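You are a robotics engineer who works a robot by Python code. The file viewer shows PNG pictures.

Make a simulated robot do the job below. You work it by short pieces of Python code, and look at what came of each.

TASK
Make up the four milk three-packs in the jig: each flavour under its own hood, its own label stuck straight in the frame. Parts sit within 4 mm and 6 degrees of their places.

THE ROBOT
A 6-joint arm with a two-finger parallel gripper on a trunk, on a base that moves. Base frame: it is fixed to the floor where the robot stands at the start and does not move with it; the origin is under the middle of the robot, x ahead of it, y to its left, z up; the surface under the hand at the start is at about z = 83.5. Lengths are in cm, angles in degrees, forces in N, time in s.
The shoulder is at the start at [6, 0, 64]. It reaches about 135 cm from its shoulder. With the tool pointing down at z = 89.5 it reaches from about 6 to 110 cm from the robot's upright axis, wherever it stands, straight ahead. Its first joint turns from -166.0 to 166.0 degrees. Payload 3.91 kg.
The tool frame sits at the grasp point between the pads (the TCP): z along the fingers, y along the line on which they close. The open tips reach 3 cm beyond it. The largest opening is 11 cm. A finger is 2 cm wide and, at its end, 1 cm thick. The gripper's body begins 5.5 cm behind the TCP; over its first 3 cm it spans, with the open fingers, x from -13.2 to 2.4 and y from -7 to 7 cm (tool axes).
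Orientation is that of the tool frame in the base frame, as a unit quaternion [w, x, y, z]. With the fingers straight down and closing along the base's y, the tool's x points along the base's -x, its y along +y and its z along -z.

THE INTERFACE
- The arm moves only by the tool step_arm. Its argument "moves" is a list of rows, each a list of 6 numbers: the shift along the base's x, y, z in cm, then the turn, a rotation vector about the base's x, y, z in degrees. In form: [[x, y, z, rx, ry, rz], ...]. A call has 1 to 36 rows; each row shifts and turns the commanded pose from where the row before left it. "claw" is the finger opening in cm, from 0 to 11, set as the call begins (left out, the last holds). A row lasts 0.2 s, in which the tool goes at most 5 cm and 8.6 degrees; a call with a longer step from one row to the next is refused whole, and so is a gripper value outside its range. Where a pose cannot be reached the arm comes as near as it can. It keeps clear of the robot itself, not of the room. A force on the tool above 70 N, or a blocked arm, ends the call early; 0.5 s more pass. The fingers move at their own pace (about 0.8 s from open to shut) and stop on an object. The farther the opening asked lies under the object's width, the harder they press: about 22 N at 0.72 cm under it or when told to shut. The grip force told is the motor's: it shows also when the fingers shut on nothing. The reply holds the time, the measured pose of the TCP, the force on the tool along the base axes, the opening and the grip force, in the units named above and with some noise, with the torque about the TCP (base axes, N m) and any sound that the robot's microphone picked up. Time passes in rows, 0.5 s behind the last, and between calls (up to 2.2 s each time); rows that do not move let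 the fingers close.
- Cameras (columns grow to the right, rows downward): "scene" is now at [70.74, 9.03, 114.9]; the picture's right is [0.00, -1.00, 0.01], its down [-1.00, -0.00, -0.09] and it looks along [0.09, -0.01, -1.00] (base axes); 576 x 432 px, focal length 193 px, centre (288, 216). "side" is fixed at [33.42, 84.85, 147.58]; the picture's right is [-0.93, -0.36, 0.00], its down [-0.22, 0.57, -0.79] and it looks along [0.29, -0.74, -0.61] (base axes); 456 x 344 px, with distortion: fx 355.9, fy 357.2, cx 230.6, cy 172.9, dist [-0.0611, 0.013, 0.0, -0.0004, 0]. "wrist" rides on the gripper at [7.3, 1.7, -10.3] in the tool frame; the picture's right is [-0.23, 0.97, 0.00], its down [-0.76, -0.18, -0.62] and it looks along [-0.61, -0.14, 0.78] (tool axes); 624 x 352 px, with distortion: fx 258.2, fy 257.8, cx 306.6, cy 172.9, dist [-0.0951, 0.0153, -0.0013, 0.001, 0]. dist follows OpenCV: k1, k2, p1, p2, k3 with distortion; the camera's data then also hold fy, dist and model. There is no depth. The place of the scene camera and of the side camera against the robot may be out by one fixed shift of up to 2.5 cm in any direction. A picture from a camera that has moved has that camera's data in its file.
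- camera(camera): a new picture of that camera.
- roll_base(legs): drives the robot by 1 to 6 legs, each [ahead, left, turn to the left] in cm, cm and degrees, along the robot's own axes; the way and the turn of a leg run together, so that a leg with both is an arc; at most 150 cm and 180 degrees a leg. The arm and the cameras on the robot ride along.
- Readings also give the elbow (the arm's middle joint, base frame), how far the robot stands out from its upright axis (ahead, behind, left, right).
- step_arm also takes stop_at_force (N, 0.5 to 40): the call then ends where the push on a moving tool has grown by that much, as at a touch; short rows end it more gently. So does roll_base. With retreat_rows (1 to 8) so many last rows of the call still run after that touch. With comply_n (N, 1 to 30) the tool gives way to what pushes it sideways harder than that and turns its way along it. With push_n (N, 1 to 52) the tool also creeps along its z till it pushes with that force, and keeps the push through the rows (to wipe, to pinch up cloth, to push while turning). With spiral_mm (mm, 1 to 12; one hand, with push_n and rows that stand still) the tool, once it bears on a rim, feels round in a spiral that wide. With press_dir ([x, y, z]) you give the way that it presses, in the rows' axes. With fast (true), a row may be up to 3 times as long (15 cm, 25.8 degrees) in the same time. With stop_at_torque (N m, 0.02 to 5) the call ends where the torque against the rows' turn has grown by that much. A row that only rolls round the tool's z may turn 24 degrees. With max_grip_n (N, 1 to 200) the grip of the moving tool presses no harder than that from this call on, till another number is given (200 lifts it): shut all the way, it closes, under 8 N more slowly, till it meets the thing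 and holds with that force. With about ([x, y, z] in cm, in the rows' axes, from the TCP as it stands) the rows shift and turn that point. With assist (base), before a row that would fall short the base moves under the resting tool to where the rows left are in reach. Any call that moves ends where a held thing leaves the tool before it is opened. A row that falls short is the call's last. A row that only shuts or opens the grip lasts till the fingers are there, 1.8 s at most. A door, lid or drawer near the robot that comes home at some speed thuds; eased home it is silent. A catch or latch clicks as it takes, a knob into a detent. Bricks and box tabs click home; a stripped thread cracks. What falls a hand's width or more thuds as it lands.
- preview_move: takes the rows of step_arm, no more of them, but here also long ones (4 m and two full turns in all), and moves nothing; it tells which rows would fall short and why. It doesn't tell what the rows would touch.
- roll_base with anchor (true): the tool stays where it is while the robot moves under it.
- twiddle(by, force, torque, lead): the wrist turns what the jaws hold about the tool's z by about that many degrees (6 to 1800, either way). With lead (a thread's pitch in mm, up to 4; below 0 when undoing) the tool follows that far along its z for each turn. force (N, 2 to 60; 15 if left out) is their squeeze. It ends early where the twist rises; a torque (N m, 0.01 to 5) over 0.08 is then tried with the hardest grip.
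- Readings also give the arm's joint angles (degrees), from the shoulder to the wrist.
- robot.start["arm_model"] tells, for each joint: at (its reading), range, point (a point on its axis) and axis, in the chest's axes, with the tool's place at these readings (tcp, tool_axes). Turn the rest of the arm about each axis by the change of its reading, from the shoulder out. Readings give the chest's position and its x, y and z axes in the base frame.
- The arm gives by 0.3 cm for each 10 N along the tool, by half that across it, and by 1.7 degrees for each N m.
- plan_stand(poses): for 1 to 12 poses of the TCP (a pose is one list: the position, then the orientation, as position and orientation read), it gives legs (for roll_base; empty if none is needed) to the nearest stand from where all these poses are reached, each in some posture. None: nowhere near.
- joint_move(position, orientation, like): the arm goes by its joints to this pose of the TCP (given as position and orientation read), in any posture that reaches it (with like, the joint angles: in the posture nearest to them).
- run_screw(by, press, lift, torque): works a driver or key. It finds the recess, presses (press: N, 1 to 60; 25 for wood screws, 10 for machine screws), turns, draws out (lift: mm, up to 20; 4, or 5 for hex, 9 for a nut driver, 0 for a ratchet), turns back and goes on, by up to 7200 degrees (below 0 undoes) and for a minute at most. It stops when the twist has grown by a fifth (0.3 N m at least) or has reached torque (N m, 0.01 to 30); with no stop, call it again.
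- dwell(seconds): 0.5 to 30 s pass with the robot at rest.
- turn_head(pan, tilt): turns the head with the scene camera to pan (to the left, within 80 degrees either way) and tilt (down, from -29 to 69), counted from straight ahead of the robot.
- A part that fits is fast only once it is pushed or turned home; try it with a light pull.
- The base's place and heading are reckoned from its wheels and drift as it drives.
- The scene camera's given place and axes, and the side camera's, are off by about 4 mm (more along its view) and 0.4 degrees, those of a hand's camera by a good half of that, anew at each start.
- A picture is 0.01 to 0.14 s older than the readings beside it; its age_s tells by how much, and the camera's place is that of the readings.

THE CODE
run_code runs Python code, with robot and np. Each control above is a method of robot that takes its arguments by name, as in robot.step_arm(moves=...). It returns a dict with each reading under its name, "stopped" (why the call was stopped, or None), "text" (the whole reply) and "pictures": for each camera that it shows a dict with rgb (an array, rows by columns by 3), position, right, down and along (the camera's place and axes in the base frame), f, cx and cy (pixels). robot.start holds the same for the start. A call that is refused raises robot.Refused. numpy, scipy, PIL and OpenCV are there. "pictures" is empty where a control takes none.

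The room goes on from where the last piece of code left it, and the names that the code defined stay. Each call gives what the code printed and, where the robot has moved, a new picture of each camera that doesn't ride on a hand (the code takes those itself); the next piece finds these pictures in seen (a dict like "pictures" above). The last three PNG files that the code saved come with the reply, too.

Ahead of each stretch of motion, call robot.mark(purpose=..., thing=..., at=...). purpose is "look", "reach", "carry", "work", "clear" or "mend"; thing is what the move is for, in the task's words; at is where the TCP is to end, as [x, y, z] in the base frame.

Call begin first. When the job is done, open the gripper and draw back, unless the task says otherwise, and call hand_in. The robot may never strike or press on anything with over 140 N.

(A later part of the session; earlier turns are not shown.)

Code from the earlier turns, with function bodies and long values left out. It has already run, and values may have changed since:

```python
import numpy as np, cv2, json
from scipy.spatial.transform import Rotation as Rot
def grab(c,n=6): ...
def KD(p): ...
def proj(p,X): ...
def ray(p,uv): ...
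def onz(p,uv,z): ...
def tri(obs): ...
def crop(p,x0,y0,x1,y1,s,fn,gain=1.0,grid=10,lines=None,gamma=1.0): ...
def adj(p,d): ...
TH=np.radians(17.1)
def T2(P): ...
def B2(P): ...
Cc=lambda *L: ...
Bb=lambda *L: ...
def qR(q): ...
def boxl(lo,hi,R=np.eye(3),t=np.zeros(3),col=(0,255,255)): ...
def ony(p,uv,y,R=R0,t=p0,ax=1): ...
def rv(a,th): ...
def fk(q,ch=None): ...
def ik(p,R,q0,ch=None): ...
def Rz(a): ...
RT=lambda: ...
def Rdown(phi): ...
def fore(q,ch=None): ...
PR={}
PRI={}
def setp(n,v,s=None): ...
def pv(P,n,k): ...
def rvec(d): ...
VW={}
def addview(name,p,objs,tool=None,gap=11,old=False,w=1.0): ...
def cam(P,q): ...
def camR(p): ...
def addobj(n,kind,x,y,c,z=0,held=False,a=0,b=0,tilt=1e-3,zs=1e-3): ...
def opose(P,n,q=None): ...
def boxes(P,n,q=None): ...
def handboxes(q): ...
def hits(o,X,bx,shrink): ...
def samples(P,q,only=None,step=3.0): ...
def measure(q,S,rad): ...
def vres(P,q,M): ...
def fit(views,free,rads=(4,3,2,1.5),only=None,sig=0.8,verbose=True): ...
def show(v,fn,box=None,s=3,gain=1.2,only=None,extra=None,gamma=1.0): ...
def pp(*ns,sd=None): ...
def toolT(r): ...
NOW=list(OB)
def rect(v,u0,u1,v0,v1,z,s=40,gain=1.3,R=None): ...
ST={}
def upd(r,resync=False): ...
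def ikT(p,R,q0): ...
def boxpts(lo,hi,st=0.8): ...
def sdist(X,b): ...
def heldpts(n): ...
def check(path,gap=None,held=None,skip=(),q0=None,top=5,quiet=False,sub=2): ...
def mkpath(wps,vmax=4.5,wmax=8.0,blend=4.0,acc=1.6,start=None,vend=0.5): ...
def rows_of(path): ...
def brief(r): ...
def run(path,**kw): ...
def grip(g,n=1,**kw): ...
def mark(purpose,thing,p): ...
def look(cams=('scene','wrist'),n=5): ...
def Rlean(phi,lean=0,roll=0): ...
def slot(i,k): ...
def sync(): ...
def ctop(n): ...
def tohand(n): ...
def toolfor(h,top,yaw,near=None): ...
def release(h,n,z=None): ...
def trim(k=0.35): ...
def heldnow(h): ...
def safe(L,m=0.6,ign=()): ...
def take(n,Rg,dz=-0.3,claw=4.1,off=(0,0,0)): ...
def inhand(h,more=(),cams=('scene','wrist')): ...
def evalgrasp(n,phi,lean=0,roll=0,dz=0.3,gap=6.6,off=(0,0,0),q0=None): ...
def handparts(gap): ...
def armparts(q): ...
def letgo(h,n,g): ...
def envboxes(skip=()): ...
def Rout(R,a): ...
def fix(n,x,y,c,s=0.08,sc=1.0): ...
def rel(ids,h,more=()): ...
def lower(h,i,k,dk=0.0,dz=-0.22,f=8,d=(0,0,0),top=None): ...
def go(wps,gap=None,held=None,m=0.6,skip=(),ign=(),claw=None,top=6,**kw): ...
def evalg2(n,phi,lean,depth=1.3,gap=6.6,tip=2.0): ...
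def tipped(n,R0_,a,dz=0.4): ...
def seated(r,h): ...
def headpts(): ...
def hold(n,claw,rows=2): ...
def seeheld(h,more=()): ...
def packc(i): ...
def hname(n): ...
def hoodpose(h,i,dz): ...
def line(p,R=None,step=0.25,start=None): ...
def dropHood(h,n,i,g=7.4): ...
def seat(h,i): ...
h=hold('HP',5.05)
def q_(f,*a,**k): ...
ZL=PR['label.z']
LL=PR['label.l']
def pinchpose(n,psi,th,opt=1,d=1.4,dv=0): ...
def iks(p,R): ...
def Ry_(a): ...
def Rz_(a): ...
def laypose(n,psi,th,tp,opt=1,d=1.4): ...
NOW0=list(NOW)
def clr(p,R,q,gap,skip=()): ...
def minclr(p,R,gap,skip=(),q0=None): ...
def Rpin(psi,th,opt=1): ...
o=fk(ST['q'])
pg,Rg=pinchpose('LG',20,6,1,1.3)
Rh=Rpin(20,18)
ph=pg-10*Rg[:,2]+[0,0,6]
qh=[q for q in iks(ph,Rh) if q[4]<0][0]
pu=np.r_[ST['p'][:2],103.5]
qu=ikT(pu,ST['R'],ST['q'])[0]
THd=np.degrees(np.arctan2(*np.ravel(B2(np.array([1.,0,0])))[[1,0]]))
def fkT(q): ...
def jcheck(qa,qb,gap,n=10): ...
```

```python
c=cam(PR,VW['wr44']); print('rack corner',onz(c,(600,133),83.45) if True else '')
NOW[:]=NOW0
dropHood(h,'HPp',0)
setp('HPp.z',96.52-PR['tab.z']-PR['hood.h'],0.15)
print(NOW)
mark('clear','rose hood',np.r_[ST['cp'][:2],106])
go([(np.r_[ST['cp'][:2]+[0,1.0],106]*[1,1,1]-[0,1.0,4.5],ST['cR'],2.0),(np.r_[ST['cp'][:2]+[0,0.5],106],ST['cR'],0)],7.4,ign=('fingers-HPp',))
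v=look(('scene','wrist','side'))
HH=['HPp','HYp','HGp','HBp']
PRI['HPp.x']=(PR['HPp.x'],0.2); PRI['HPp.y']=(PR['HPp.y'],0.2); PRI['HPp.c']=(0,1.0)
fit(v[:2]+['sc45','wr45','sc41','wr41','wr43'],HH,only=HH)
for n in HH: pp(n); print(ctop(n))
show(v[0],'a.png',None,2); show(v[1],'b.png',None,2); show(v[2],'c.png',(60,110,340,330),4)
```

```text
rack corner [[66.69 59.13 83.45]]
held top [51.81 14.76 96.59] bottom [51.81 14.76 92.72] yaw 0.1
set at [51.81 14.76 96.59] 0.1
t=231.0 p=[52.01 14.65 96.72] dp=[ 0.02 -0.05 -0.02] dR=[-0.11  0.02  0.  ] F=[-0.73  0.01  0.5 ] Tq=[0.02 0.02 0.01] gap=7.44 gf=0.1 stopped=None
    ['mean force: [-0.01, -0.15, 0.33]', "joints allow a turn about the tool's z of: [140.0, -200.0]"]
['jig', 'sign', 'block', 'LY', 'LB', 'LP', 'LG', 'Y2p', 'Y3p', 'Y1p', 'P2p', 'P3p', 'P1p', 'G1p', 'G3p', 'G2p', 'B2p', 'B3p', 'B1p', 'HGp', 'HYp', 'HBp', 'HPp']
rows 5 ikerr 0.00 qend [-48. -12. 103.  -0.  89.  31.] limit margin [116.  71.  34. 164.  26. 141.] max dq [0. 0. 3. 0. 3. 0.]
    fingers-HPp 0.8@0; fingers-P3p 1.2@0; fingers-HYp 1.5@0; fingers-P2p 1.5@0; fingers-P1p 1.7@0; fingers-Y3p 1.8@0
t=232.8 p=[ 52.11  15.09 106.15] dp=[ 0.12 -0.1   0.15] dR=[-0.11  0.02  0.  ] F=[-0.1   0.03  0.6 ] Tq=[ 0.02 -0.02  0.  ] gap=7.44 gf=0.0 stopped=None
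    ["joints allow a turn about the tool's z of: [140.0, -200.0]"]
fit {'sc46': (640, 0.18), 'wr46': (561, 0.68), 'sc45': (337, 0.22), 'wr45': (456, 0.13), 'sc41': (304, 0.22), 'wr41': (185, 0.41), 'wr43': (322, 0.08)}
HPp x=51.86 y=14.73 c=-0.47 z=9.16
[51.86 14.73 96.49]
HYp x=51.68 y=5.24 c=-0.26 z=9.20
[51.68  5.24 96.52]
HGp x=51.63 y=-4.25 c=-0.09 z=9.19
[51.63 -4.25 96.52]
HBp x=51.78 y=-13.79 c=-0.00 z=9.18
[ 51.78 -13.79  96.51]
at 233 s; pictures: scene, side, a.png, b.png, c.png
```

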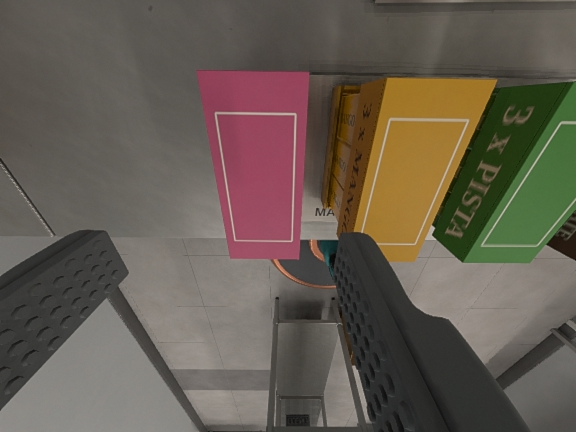

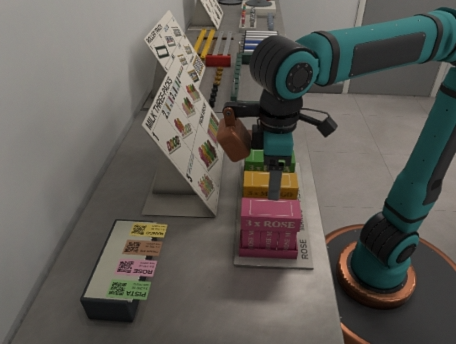

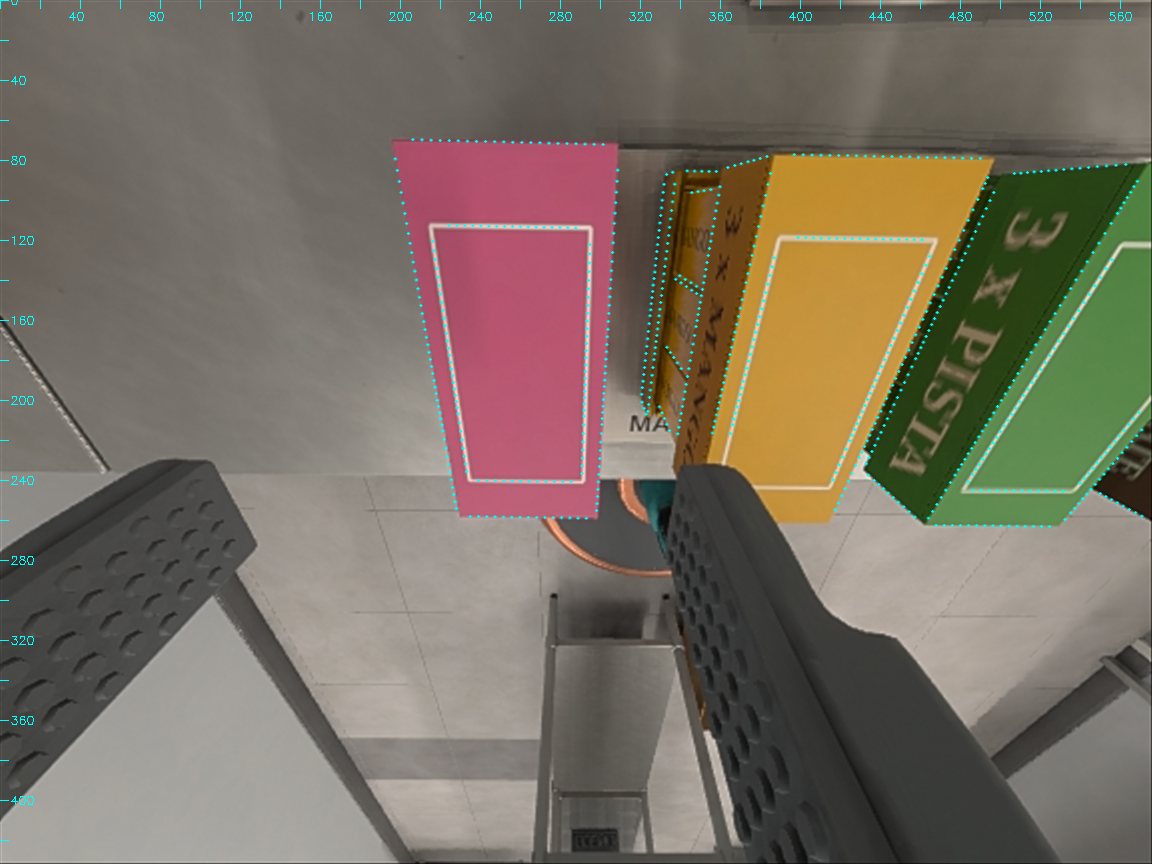

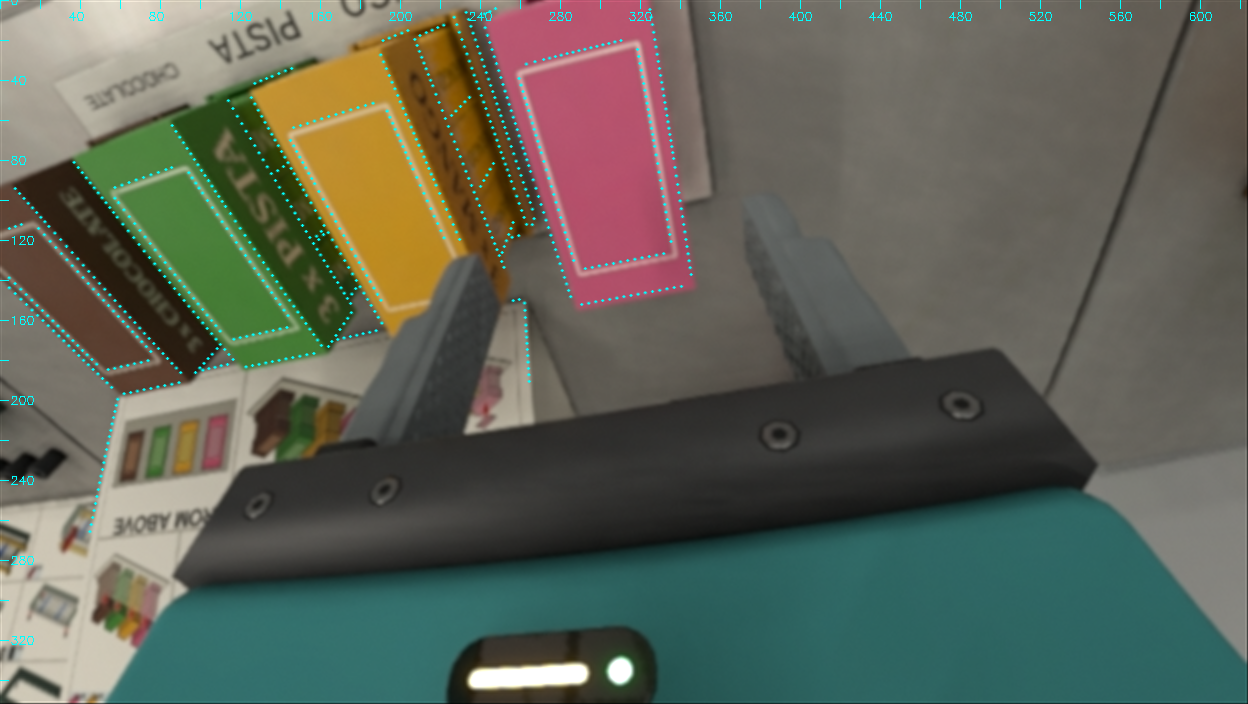

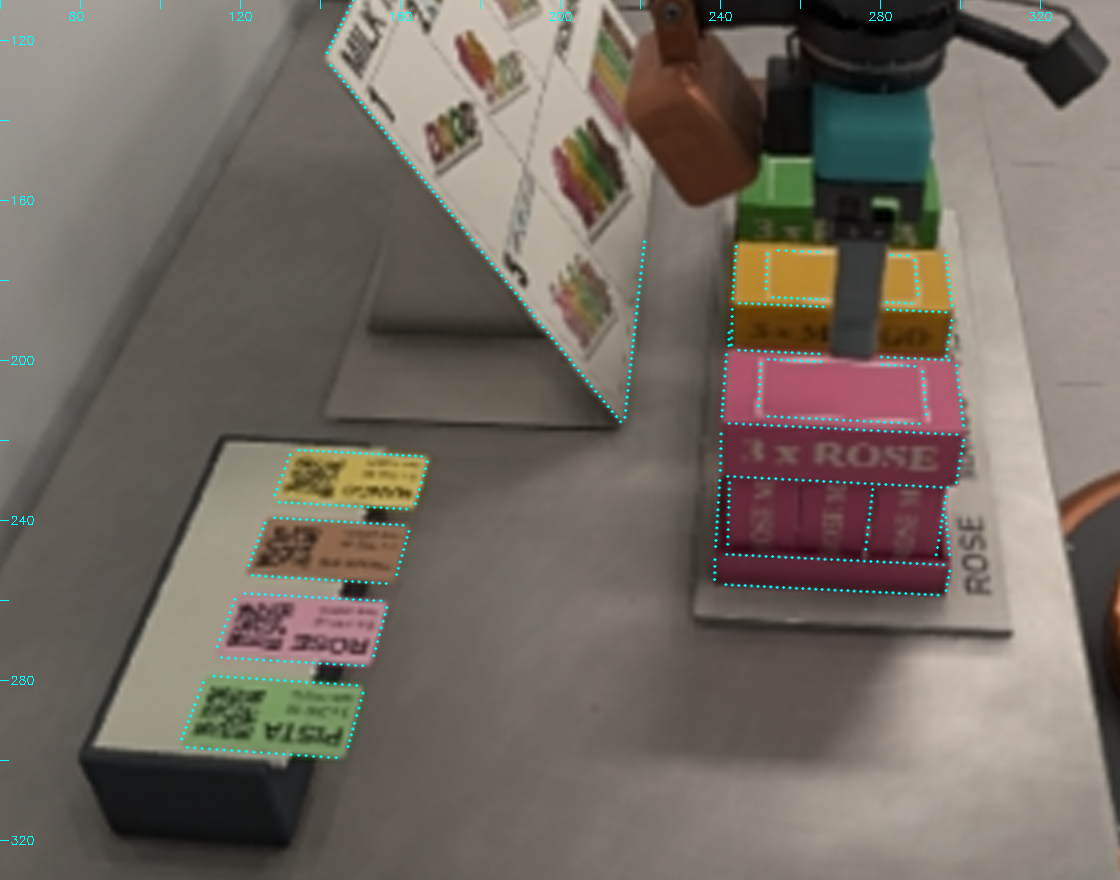

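```python
def quatB(R):
    x,y,z,w=Rot.from_matrix(Rz_(THd)@R).as_quat(); return [float(w),float(x),float(y),float(z)]
def q7(q): return [float(q[0]),float(q[1]),0.0]+[float(a) for a in q[2:]]
mark('reach','pista label',pg)
r=robot.joint_move(position=[float(a) for a in np.ravel(B2(ph))],orientation=quatB(Rh),like=q7(qh))
print(r['text'])
upd(r,True); print(ST['p'],ST['cp'],ST['q'],ph)
v=look(('scene','wrist','side'))
show(v[0],'a.png',None,2); show(v[1],'b.png',None,2); show(v[2],'c.png',(60,124,380,344),3)
```

```text
time: 237.9
position: [49.8, 53.41, 97.67]
orientation: [0.457, 0.554, 0.582, 0.382]
ft_force: [0.2, 0.0, 0.0]
ft_torque: [-0.02, -0.01, 0.04]
finger_gap: 7.44
finger_force: 0.0
joint angles: [-74.9, 5.1, 0.0, 109.7, 101.1, -72.9, 15.1]
elbow: [16.27, 4.79, 122.5]
robot x, y, heading: [7.83, -5.01, 0.1]
stands out: [46.0, 30.5, 69.2, 30.5]
chest position: [14.2, -4.76, 63.93]
chest axes: [[1.0, -0.0005, -0.0017], [0.0005, 1.0, -0.0023], [0.0017, 0.0023, 1.0]]
head pan, tilt: [0.0, 30.2]
[63.3  36.41 97.67] [63.3  36.41 97.67] [-74.9   5.1 109.7 101.1 -72.9  15.1] [63.32 36.39 97.71]
at 238 s; pictures: scene, side, a.png, b.png, c.png
```

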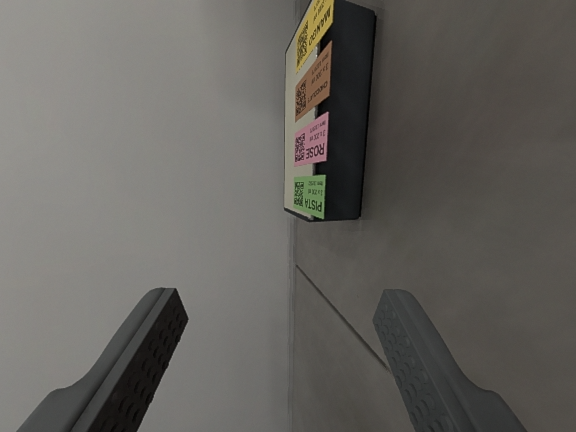

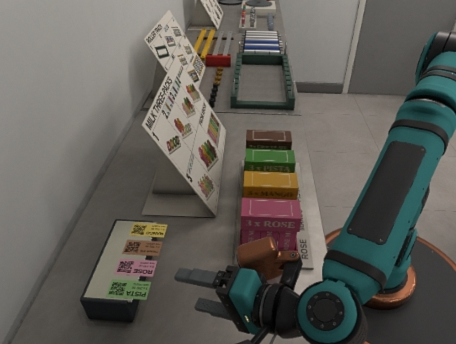

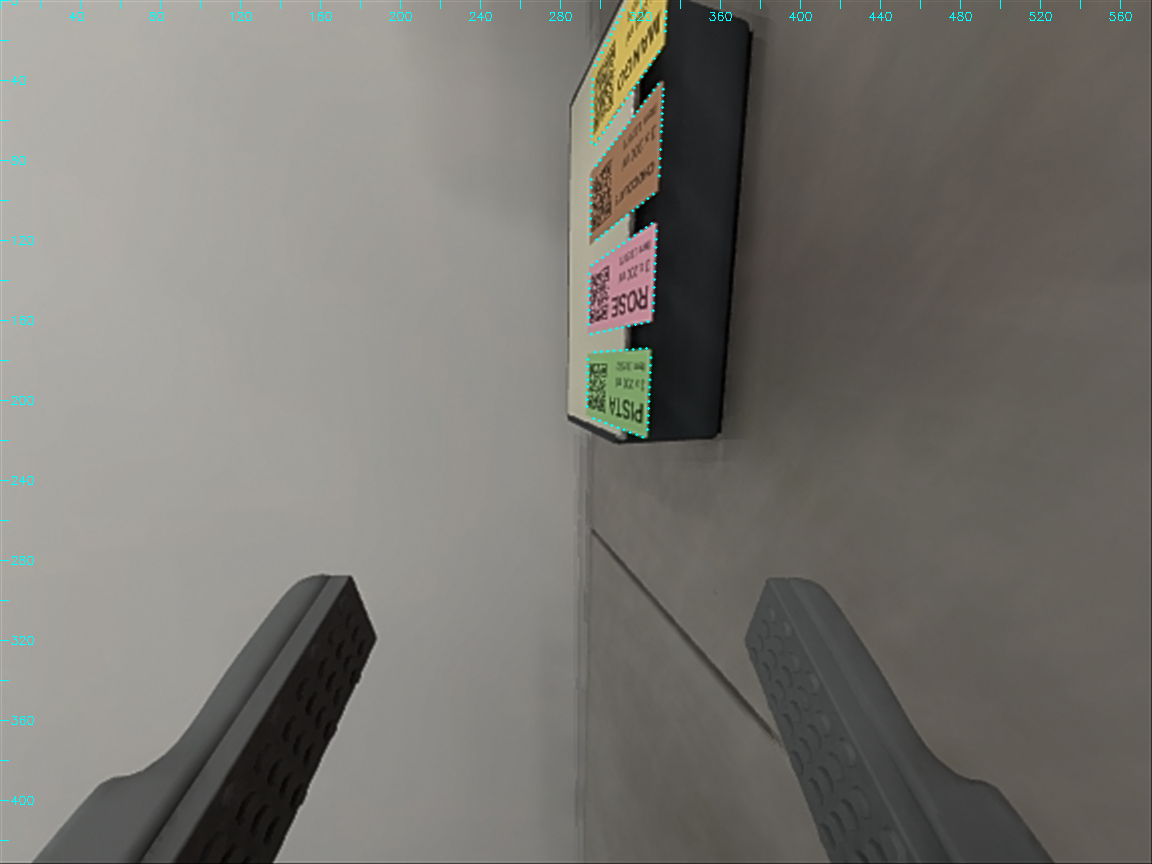

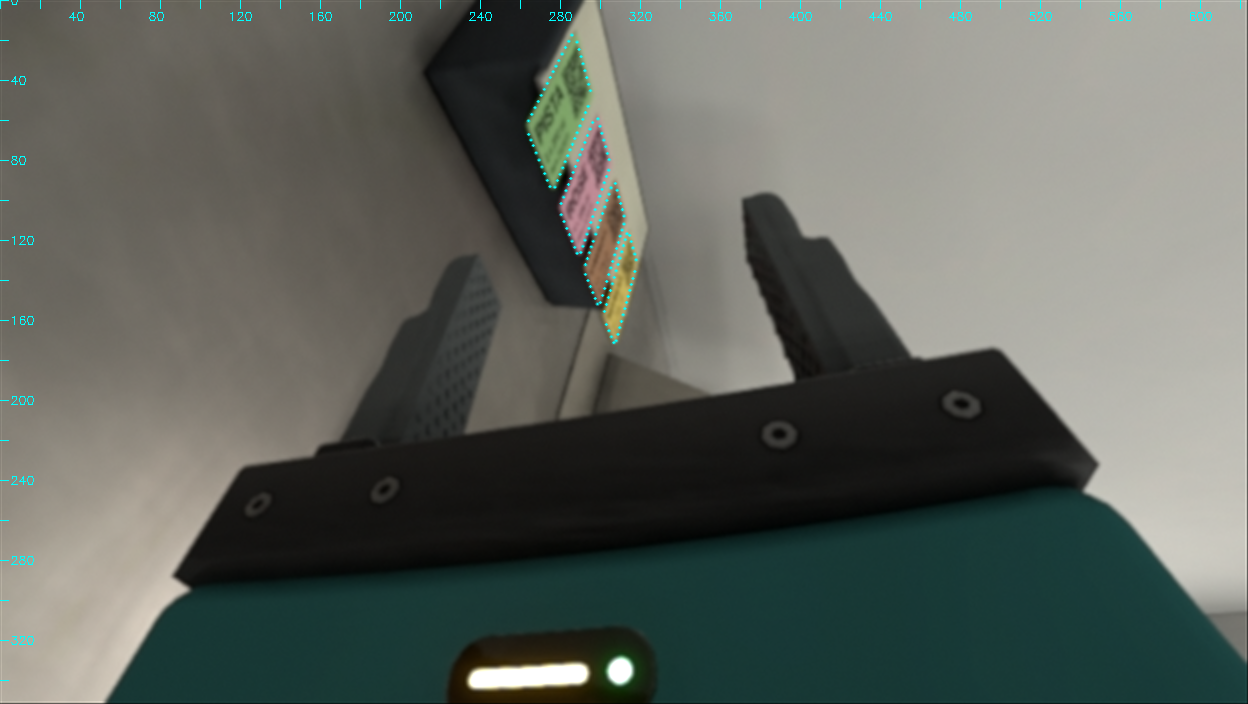

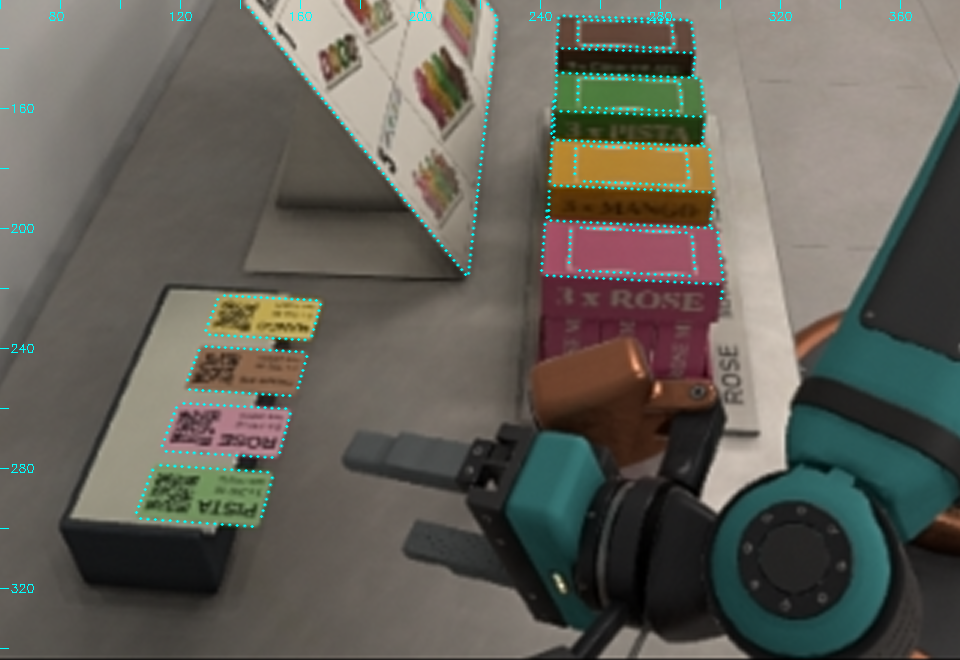

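```python
LS=['LG','LP','LB','LY']
print({n:[PRI.get(n+'.'+k) for k in 'xyzabc'] for n in LS[:1]}, PRI.get('label.z'),PRI.get('label.l'),PRI.get('label.w'))
old=dict(PR)
fit(v[:2],LS,only=LS,rads=(3,2,1.5))
for n in LS: pp(n)
show(v[0],'a.png',(270,90,370,230),8,only=['none']); show(v[0],'b.png',(270,90,370,230),8); show(v[1],'c.png',(240,0,340,130),8)
pg,Rg=pinchpose('LG',20,6,1,1.3)
pre=pg-3.5*Rg[:,2]
wps=[(pre-3*Rg[:,2]+[0,0,0.3],Rg,2.0),(pre,Rg,0)]
check(mkpath(wps,vmax=2.5),2.6,top=6); check(mkpath(wps[:1],vmax=2.5),7.4,top=6)
check(line(pg,Rg,1,start=(pre,Rg)),2.6,top=6)
```

```text
{'LG': [(77.6, 3), (31.88, 3), (0.0, 0.001), (0.0, 0.001), (0.0, 0.001), (0.0, 0.3)]} (90.35, 0.3) (7.7, 0.3) (3.85, 0.3)
fit {'sc47': (167, 0.16), 'wr47': (161, 0.25)}
LG x=78.06 y=31.94 c=-0.06
LP x=78.03 y=26.94 c=-0.30
LB x=78.04 y=21.94 c=-0.31
LY x=78.07 y=16.91 c=-0.84
rows 6 ikerr 0.00 qend [-70.  11. 115.  84. -73.  34.] limit margin [ 89.  90.  32.  63.  41. 138.] max dq [1. 2. 2. 5. 1. 5.]
    fingers-LG 2.0@6; body-table 2.6@6; wrist-table 3.3@6; fingers-LP 4.2@6; fingers-block 4.5@6; head-table 4.6@6
rows 5 ikerr 0.00 qend [-72.  10. 115.  86. -75.  33.] limit margin [ 89.  90.  32.  63.  40. 139.] max dq [1. 1. 2. 4. 1. 5.]
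    fingers-table 2.9@5; body-table 3.2@5; wrist-table 3.9@5; head-table 5.2@5; flange-table 5.5@5; fingers-LG 5.7@5
rows 4 ikerr 0.00 qend [-67.  12. 114.  83. -70.  34.] limit margin [ 94.  95.  32.  80.  42. 138.] max dq [1. 0. 0. 0. 1. 0.]
    fingers-LG 1.2@3; fingers-block 1.2@4; body-table 2.3@4; fingers-LP 2.5@4; wrist-table 3.0@4; head-table 4.3@4
at 238 s; pictures: a.png, b.png, c.png
```

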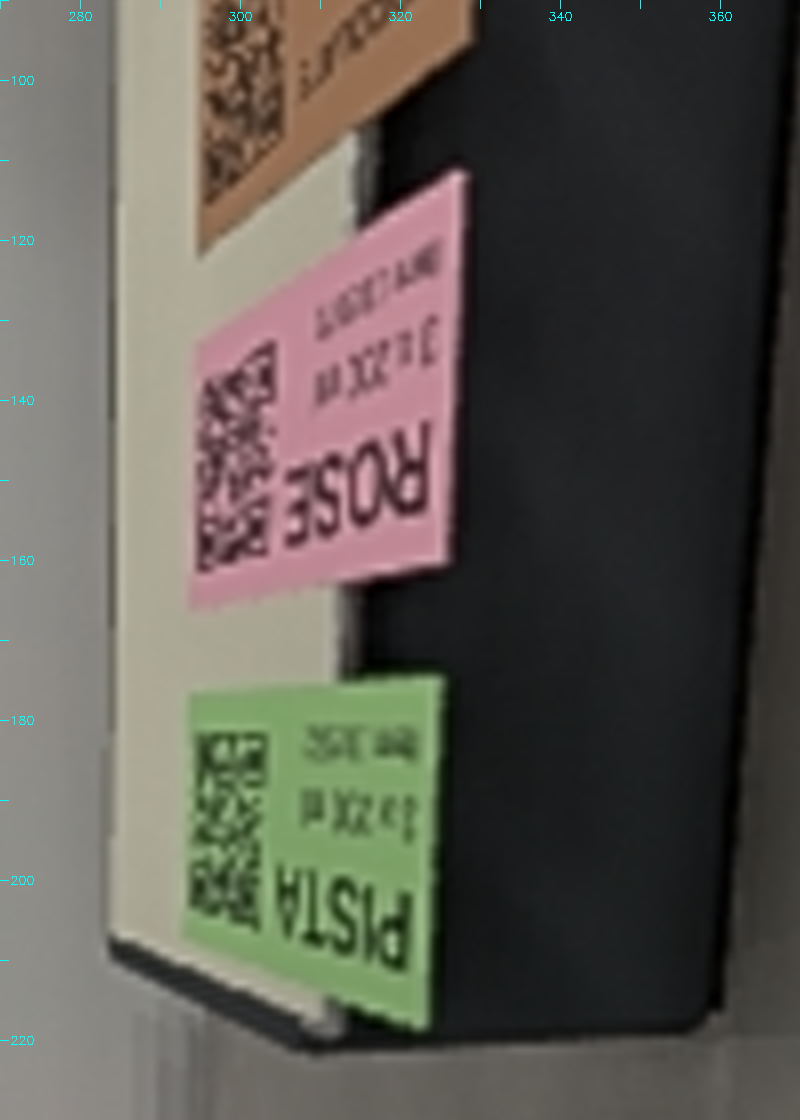

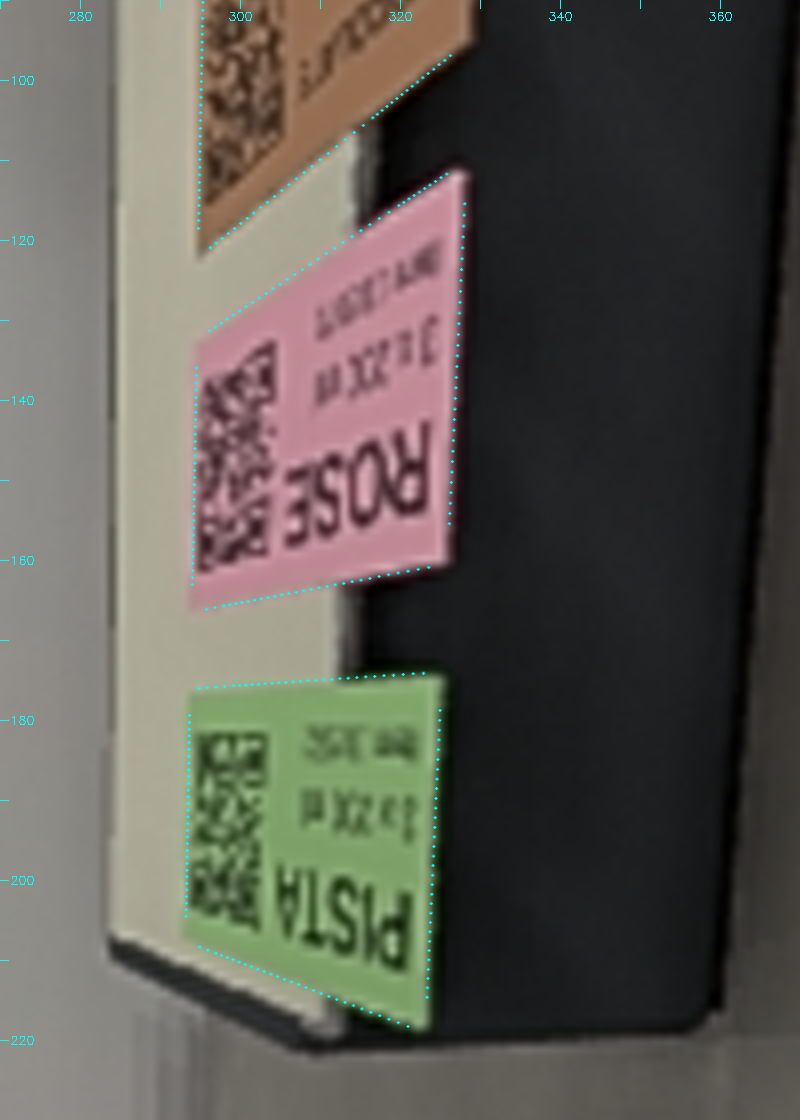

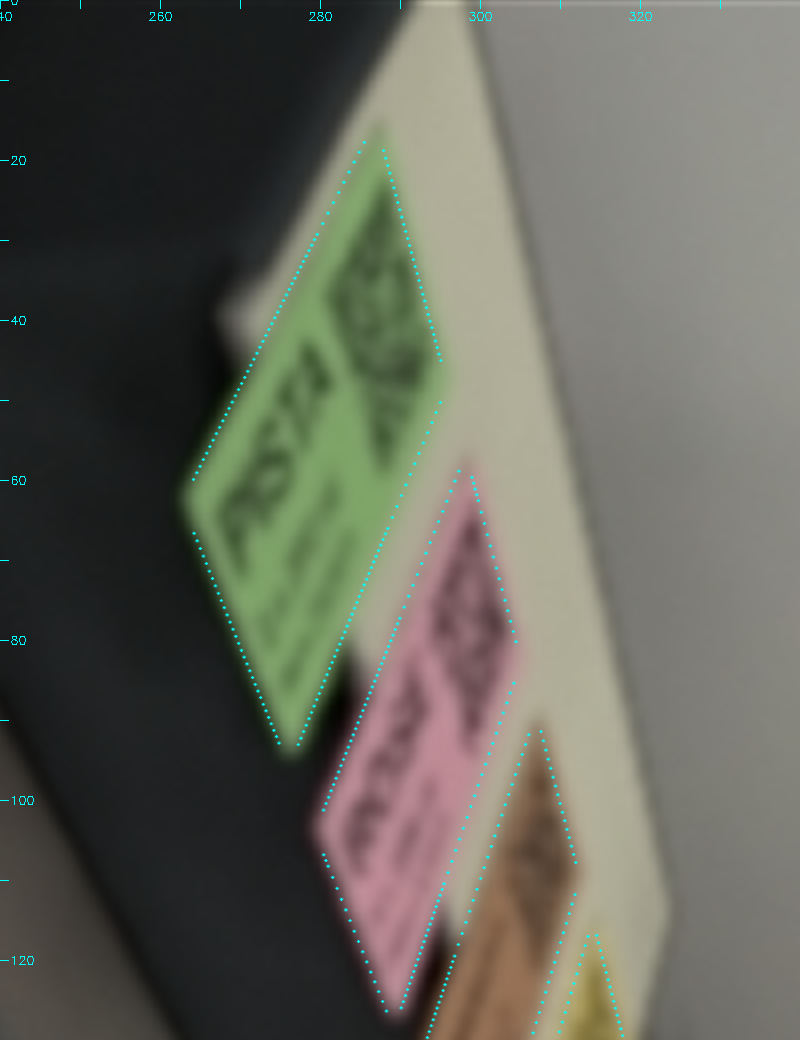

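```python
for n,y in zip(LS,(31.94,26.94,21.94,16.94)): PR[n+'.x']=78.05; PR[n+'.y']=y; PR[n+'.c']=0.0
pg,Rg=pinchpose('LG',20,6,1,1.3); pg=pg+[0,0,0.0]
pre=pg-4.0*Rg[:,2]
wps=[(pre+[0,0,-0.1],Rg,2.0),(pg,Rg,0)]
mark('reach','pista label',pg)
go(wps,2.6,claw=2.6,vmax=2.2)
v=look(('scene','wrist','side'))
show(v[0],'a.png',None,2); show(v[1],'b.png',None,2); show(v[2],'c.png',(60,184,300,344),4)
```

```text
rows 7 ikerr 0.00 qend [-67.  12. 114.  83. -70.  34.] limit margin [ 89.  90.  33.  63.  42. 138.] max dq [2. 2. 1. 4. 1. 5.]
    fingers-LG 1.2@7; fingers-block 1.2@7; body-table 2.3@7; fingers-LP 2.5@7; wrist-table 3.0@7; head-table 4.3@7
t=239.8 p=[72.57 32.96 90.78] dp=[-0.11 -0.01  0.05] dR=[ 0.01  0.16 -0.09] F=[ 0.61 -0.4   0.4 ] Tq=[ 0.02  0.   -0.01] gap=2.64 gf=0.1 stopped=None
    ["joints allow a turn about the tool's z of: [130.0, -200.0]"]
at 240 s; pictures: scene, side, a.png, b.png, c.png
```

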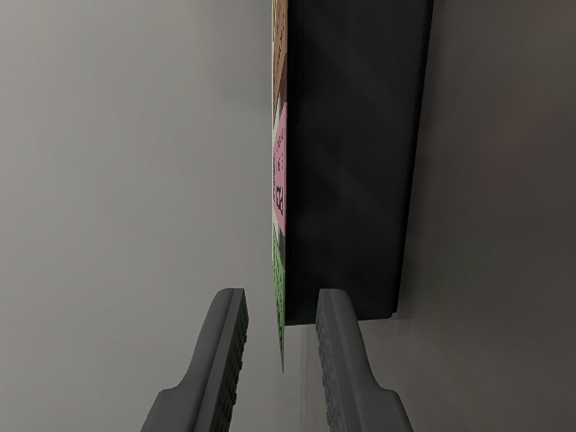

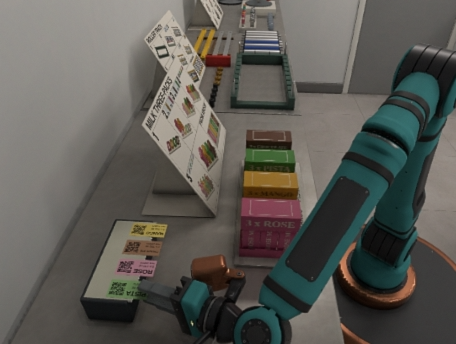

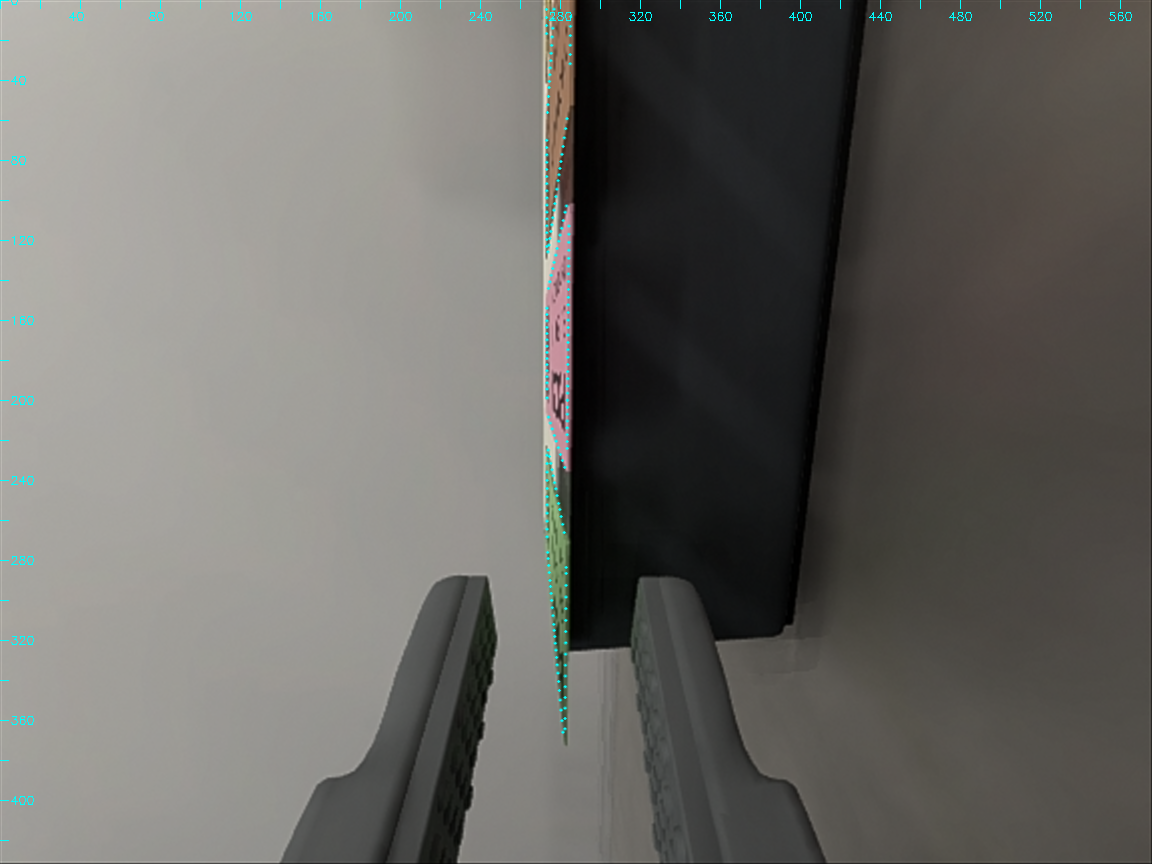

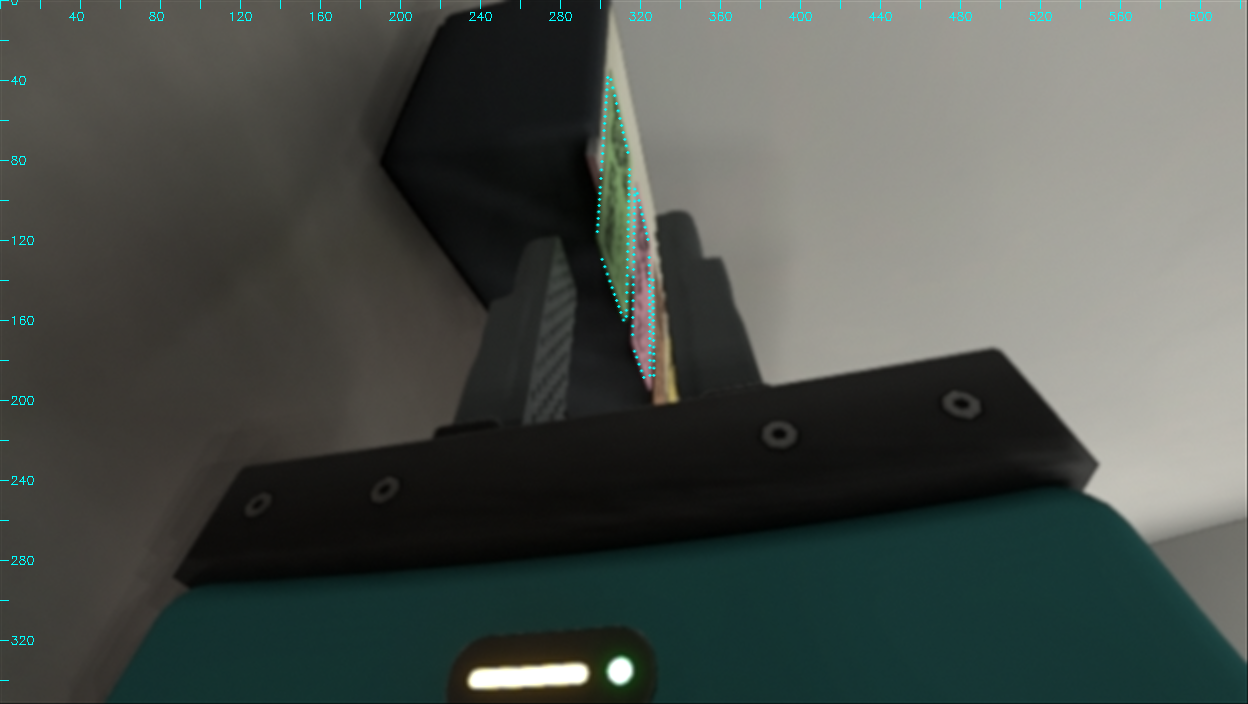

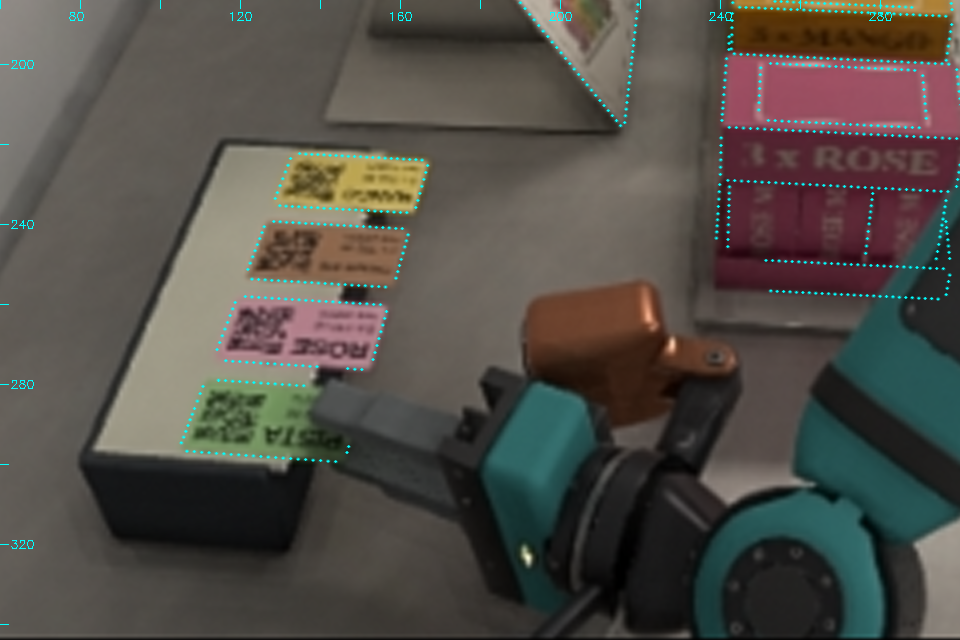

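```python
vpre=v
r=grip(0,1); print(r['text'])
v=look(('scene','wrist','side'))
show(v[0],'a.png',(200,180,380,432),4); show(v[1],'b.png',(220,10,400,220),4); show(v[2],'c.png',(80,234,200,334),8)
```

```text
t=240.5 p=[72.62 32.84 90.89] dp=[-0.03 -0.12  0.15] dR=[ 0.29 -0.66 -0.13] F=[0.17 0.89 6.4 ] Tq=[-0.09 -0.25 -0.05] gap=0.01 gf=21.8 stopped=None
    ['mean force: [0.05, 0.25, 3.19]', "joints allow a turn about the tool's z of: [130.0, -200.0]"]
time: 240.5
position: [59.75, 52.74, 90.89]
orientation: [0.496, 0.529, 0.515, 0.457]
ft_force: [-0.1, 0.9, 6.4]
mean force: [0.05, 0.25, 3.19]
ft_torque: [-0.01, -0.26, -0.05]
finger_gap: 0.01
finger_force: 21.8
joint angles: [-66.8, 11.7, 0.0, 113.9, 82.2, -70.6, 34.5]
elbow: [20.44, 10.56, 121.01]
joints allow a turn about the tool's z of: [130.0, -200.0]
robot x, y, heading: [7.83, -5.01, 0.1]
stands out: [54.8, 30.5, 68.4, 30.5]
chest position: [14.21, -4.75, 63.93]
chest axes: [[1.0, -0.0005, -0.0018], [0.0005, 1.0, -0.0024], [0.0018, 0.0024, 1.0]]
head pan, tilt: [0.0, 30.2]
at 241 s; pictures: scene, side, a.png, b.png, c.png
```

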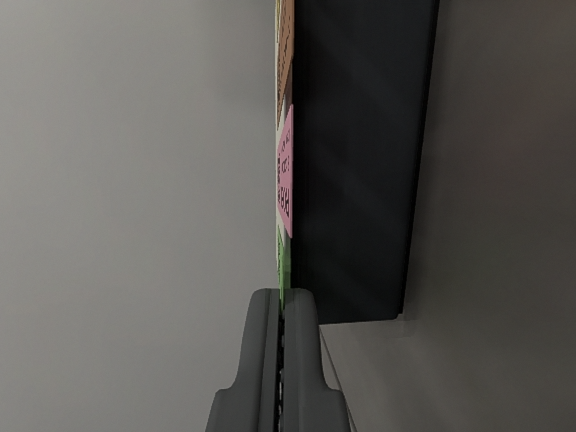

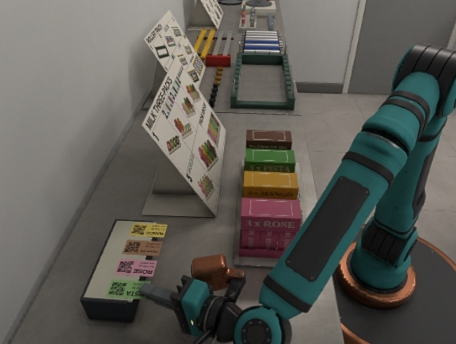

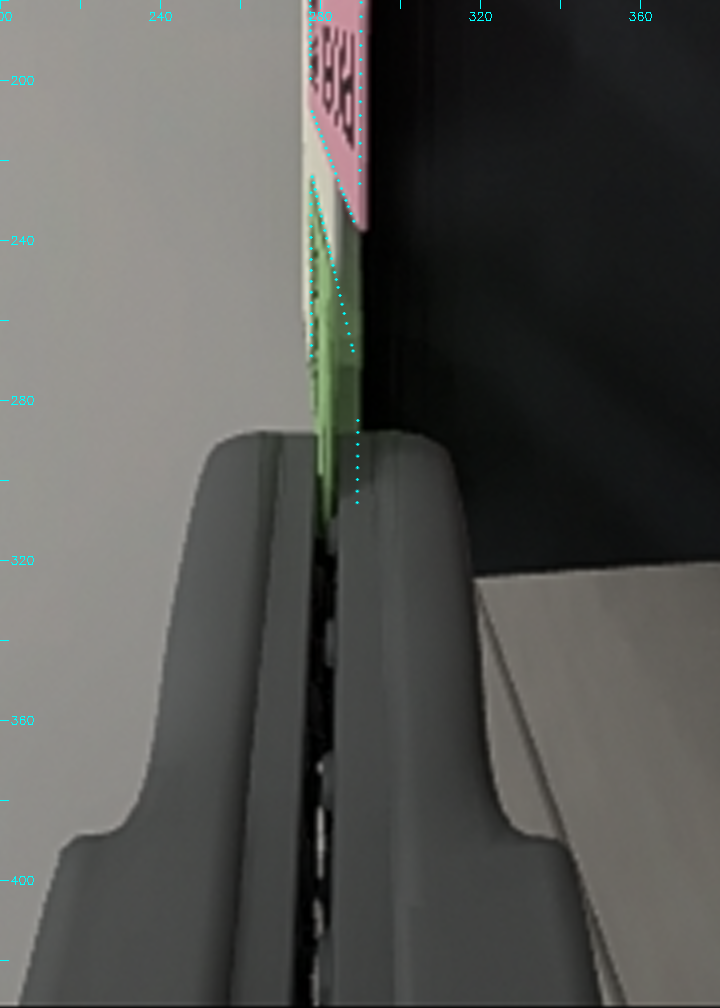

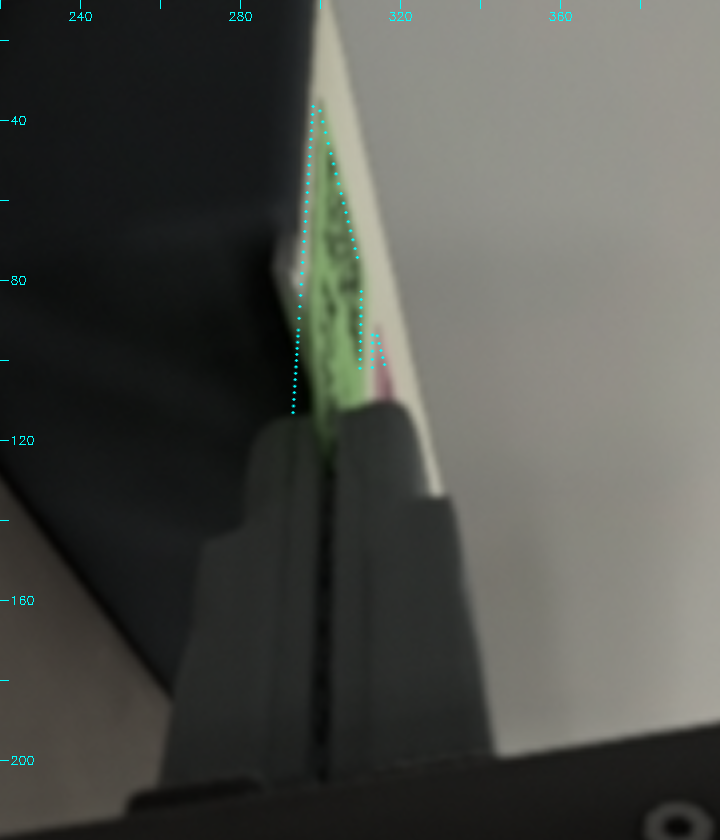

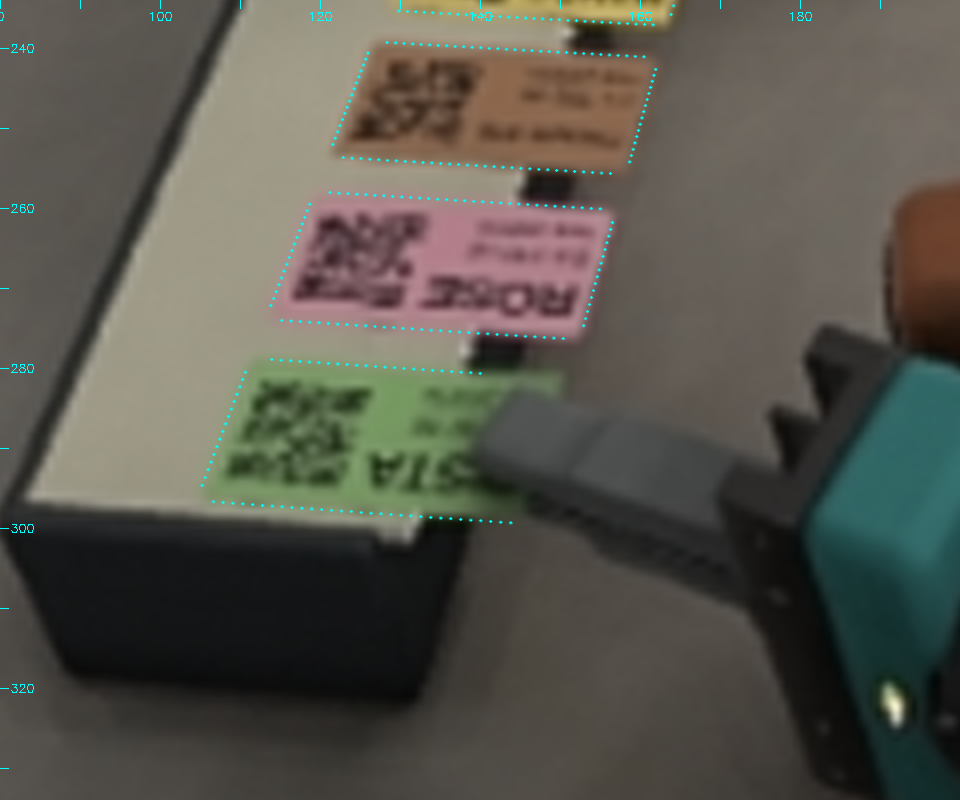

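```python
G0=(ST['p'].copy(),ST['R'].copy())
def inhand_nominal(n,tool):
    p,R=tool; c=np.array([PR[n+'.x'],PR[n+'.y'],ZL]); ct=R.T@(c-p); ct[1]=0
    ax=R.T@np.array([1.,0,0]); ax[1]=0; ax/=np.linalg.norm(ax); nz=np.array([0,1.,0])
    return ct,np.c_[ax,np.cross(nz,ax),nz]
IH=inhand_nominal('LG',G0); print(IH)
mark('carry','pista label',laypose('LG',20,6,14,1,1.3)[0])
far=np.array([PR['LG.x']+LL/2,PR['LG.y'],ZL])
R1=Ry_(6)@ST['cR']; p1=far+Ry_(6)@(ST['cp']-far)+[0,0,0.5]
path=line(p1,R1,0.35); path+=line(p1+[-0.3,0,2.0],Ry_(3)@R1,0.5,start=path[-1])[1:]
r=run(path,stop_at_force=14); print(r['text'][:330])
v=look(('scene','wrist','side'))
show(v[0],'a.png',(200,180,380,432),4); show(v[1],'b.png',(200,10,400,220),4); show(v[2],'c.png',(80,234,200,334),8)
```

```text
(array([1.03, 0.  , 5.43]), array([[ 0.34,  0.94,  0.  ],
       [ 0.  ,  0.  ,  1.  ],
       [ 0.94, -0.34,  0.  ]]))
t=243.1 p=[72.5  33.02 94.12] dp=[ 0.08  0.06 -0.09] dR=[-0.15 -0.15  0.  ] F=[ 0.85 -0.99  0.3 ] Tq=[-0.03  0.02 -0.01] gap=0.01 gf=22.4 stopped=None
    ["joints allow a turn about the tool's z of: [150.0, -190.0]"]
time: 243.1
position: [59.59, 52.88, 94.12]
orientation: [0.468, 0.548, 0.565, 0.4]
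ft_force: [1.1, -0.7, 0.3]
ft_torque: [-0.03, 0.01, -0.01]
finger_gap: 0.01
finger_force: 22.4
joint angles: [-66.6, 9.2, 0.0, 109.8, 93.2, -66.2, 20.7]
elbow: [19.72, 8.06, 121.72]
joints allow a turn about the tool's z of: [150.0, -190.0]
robot
at 243 s; pictures: scene, side, a.png, b.png, c.png
```

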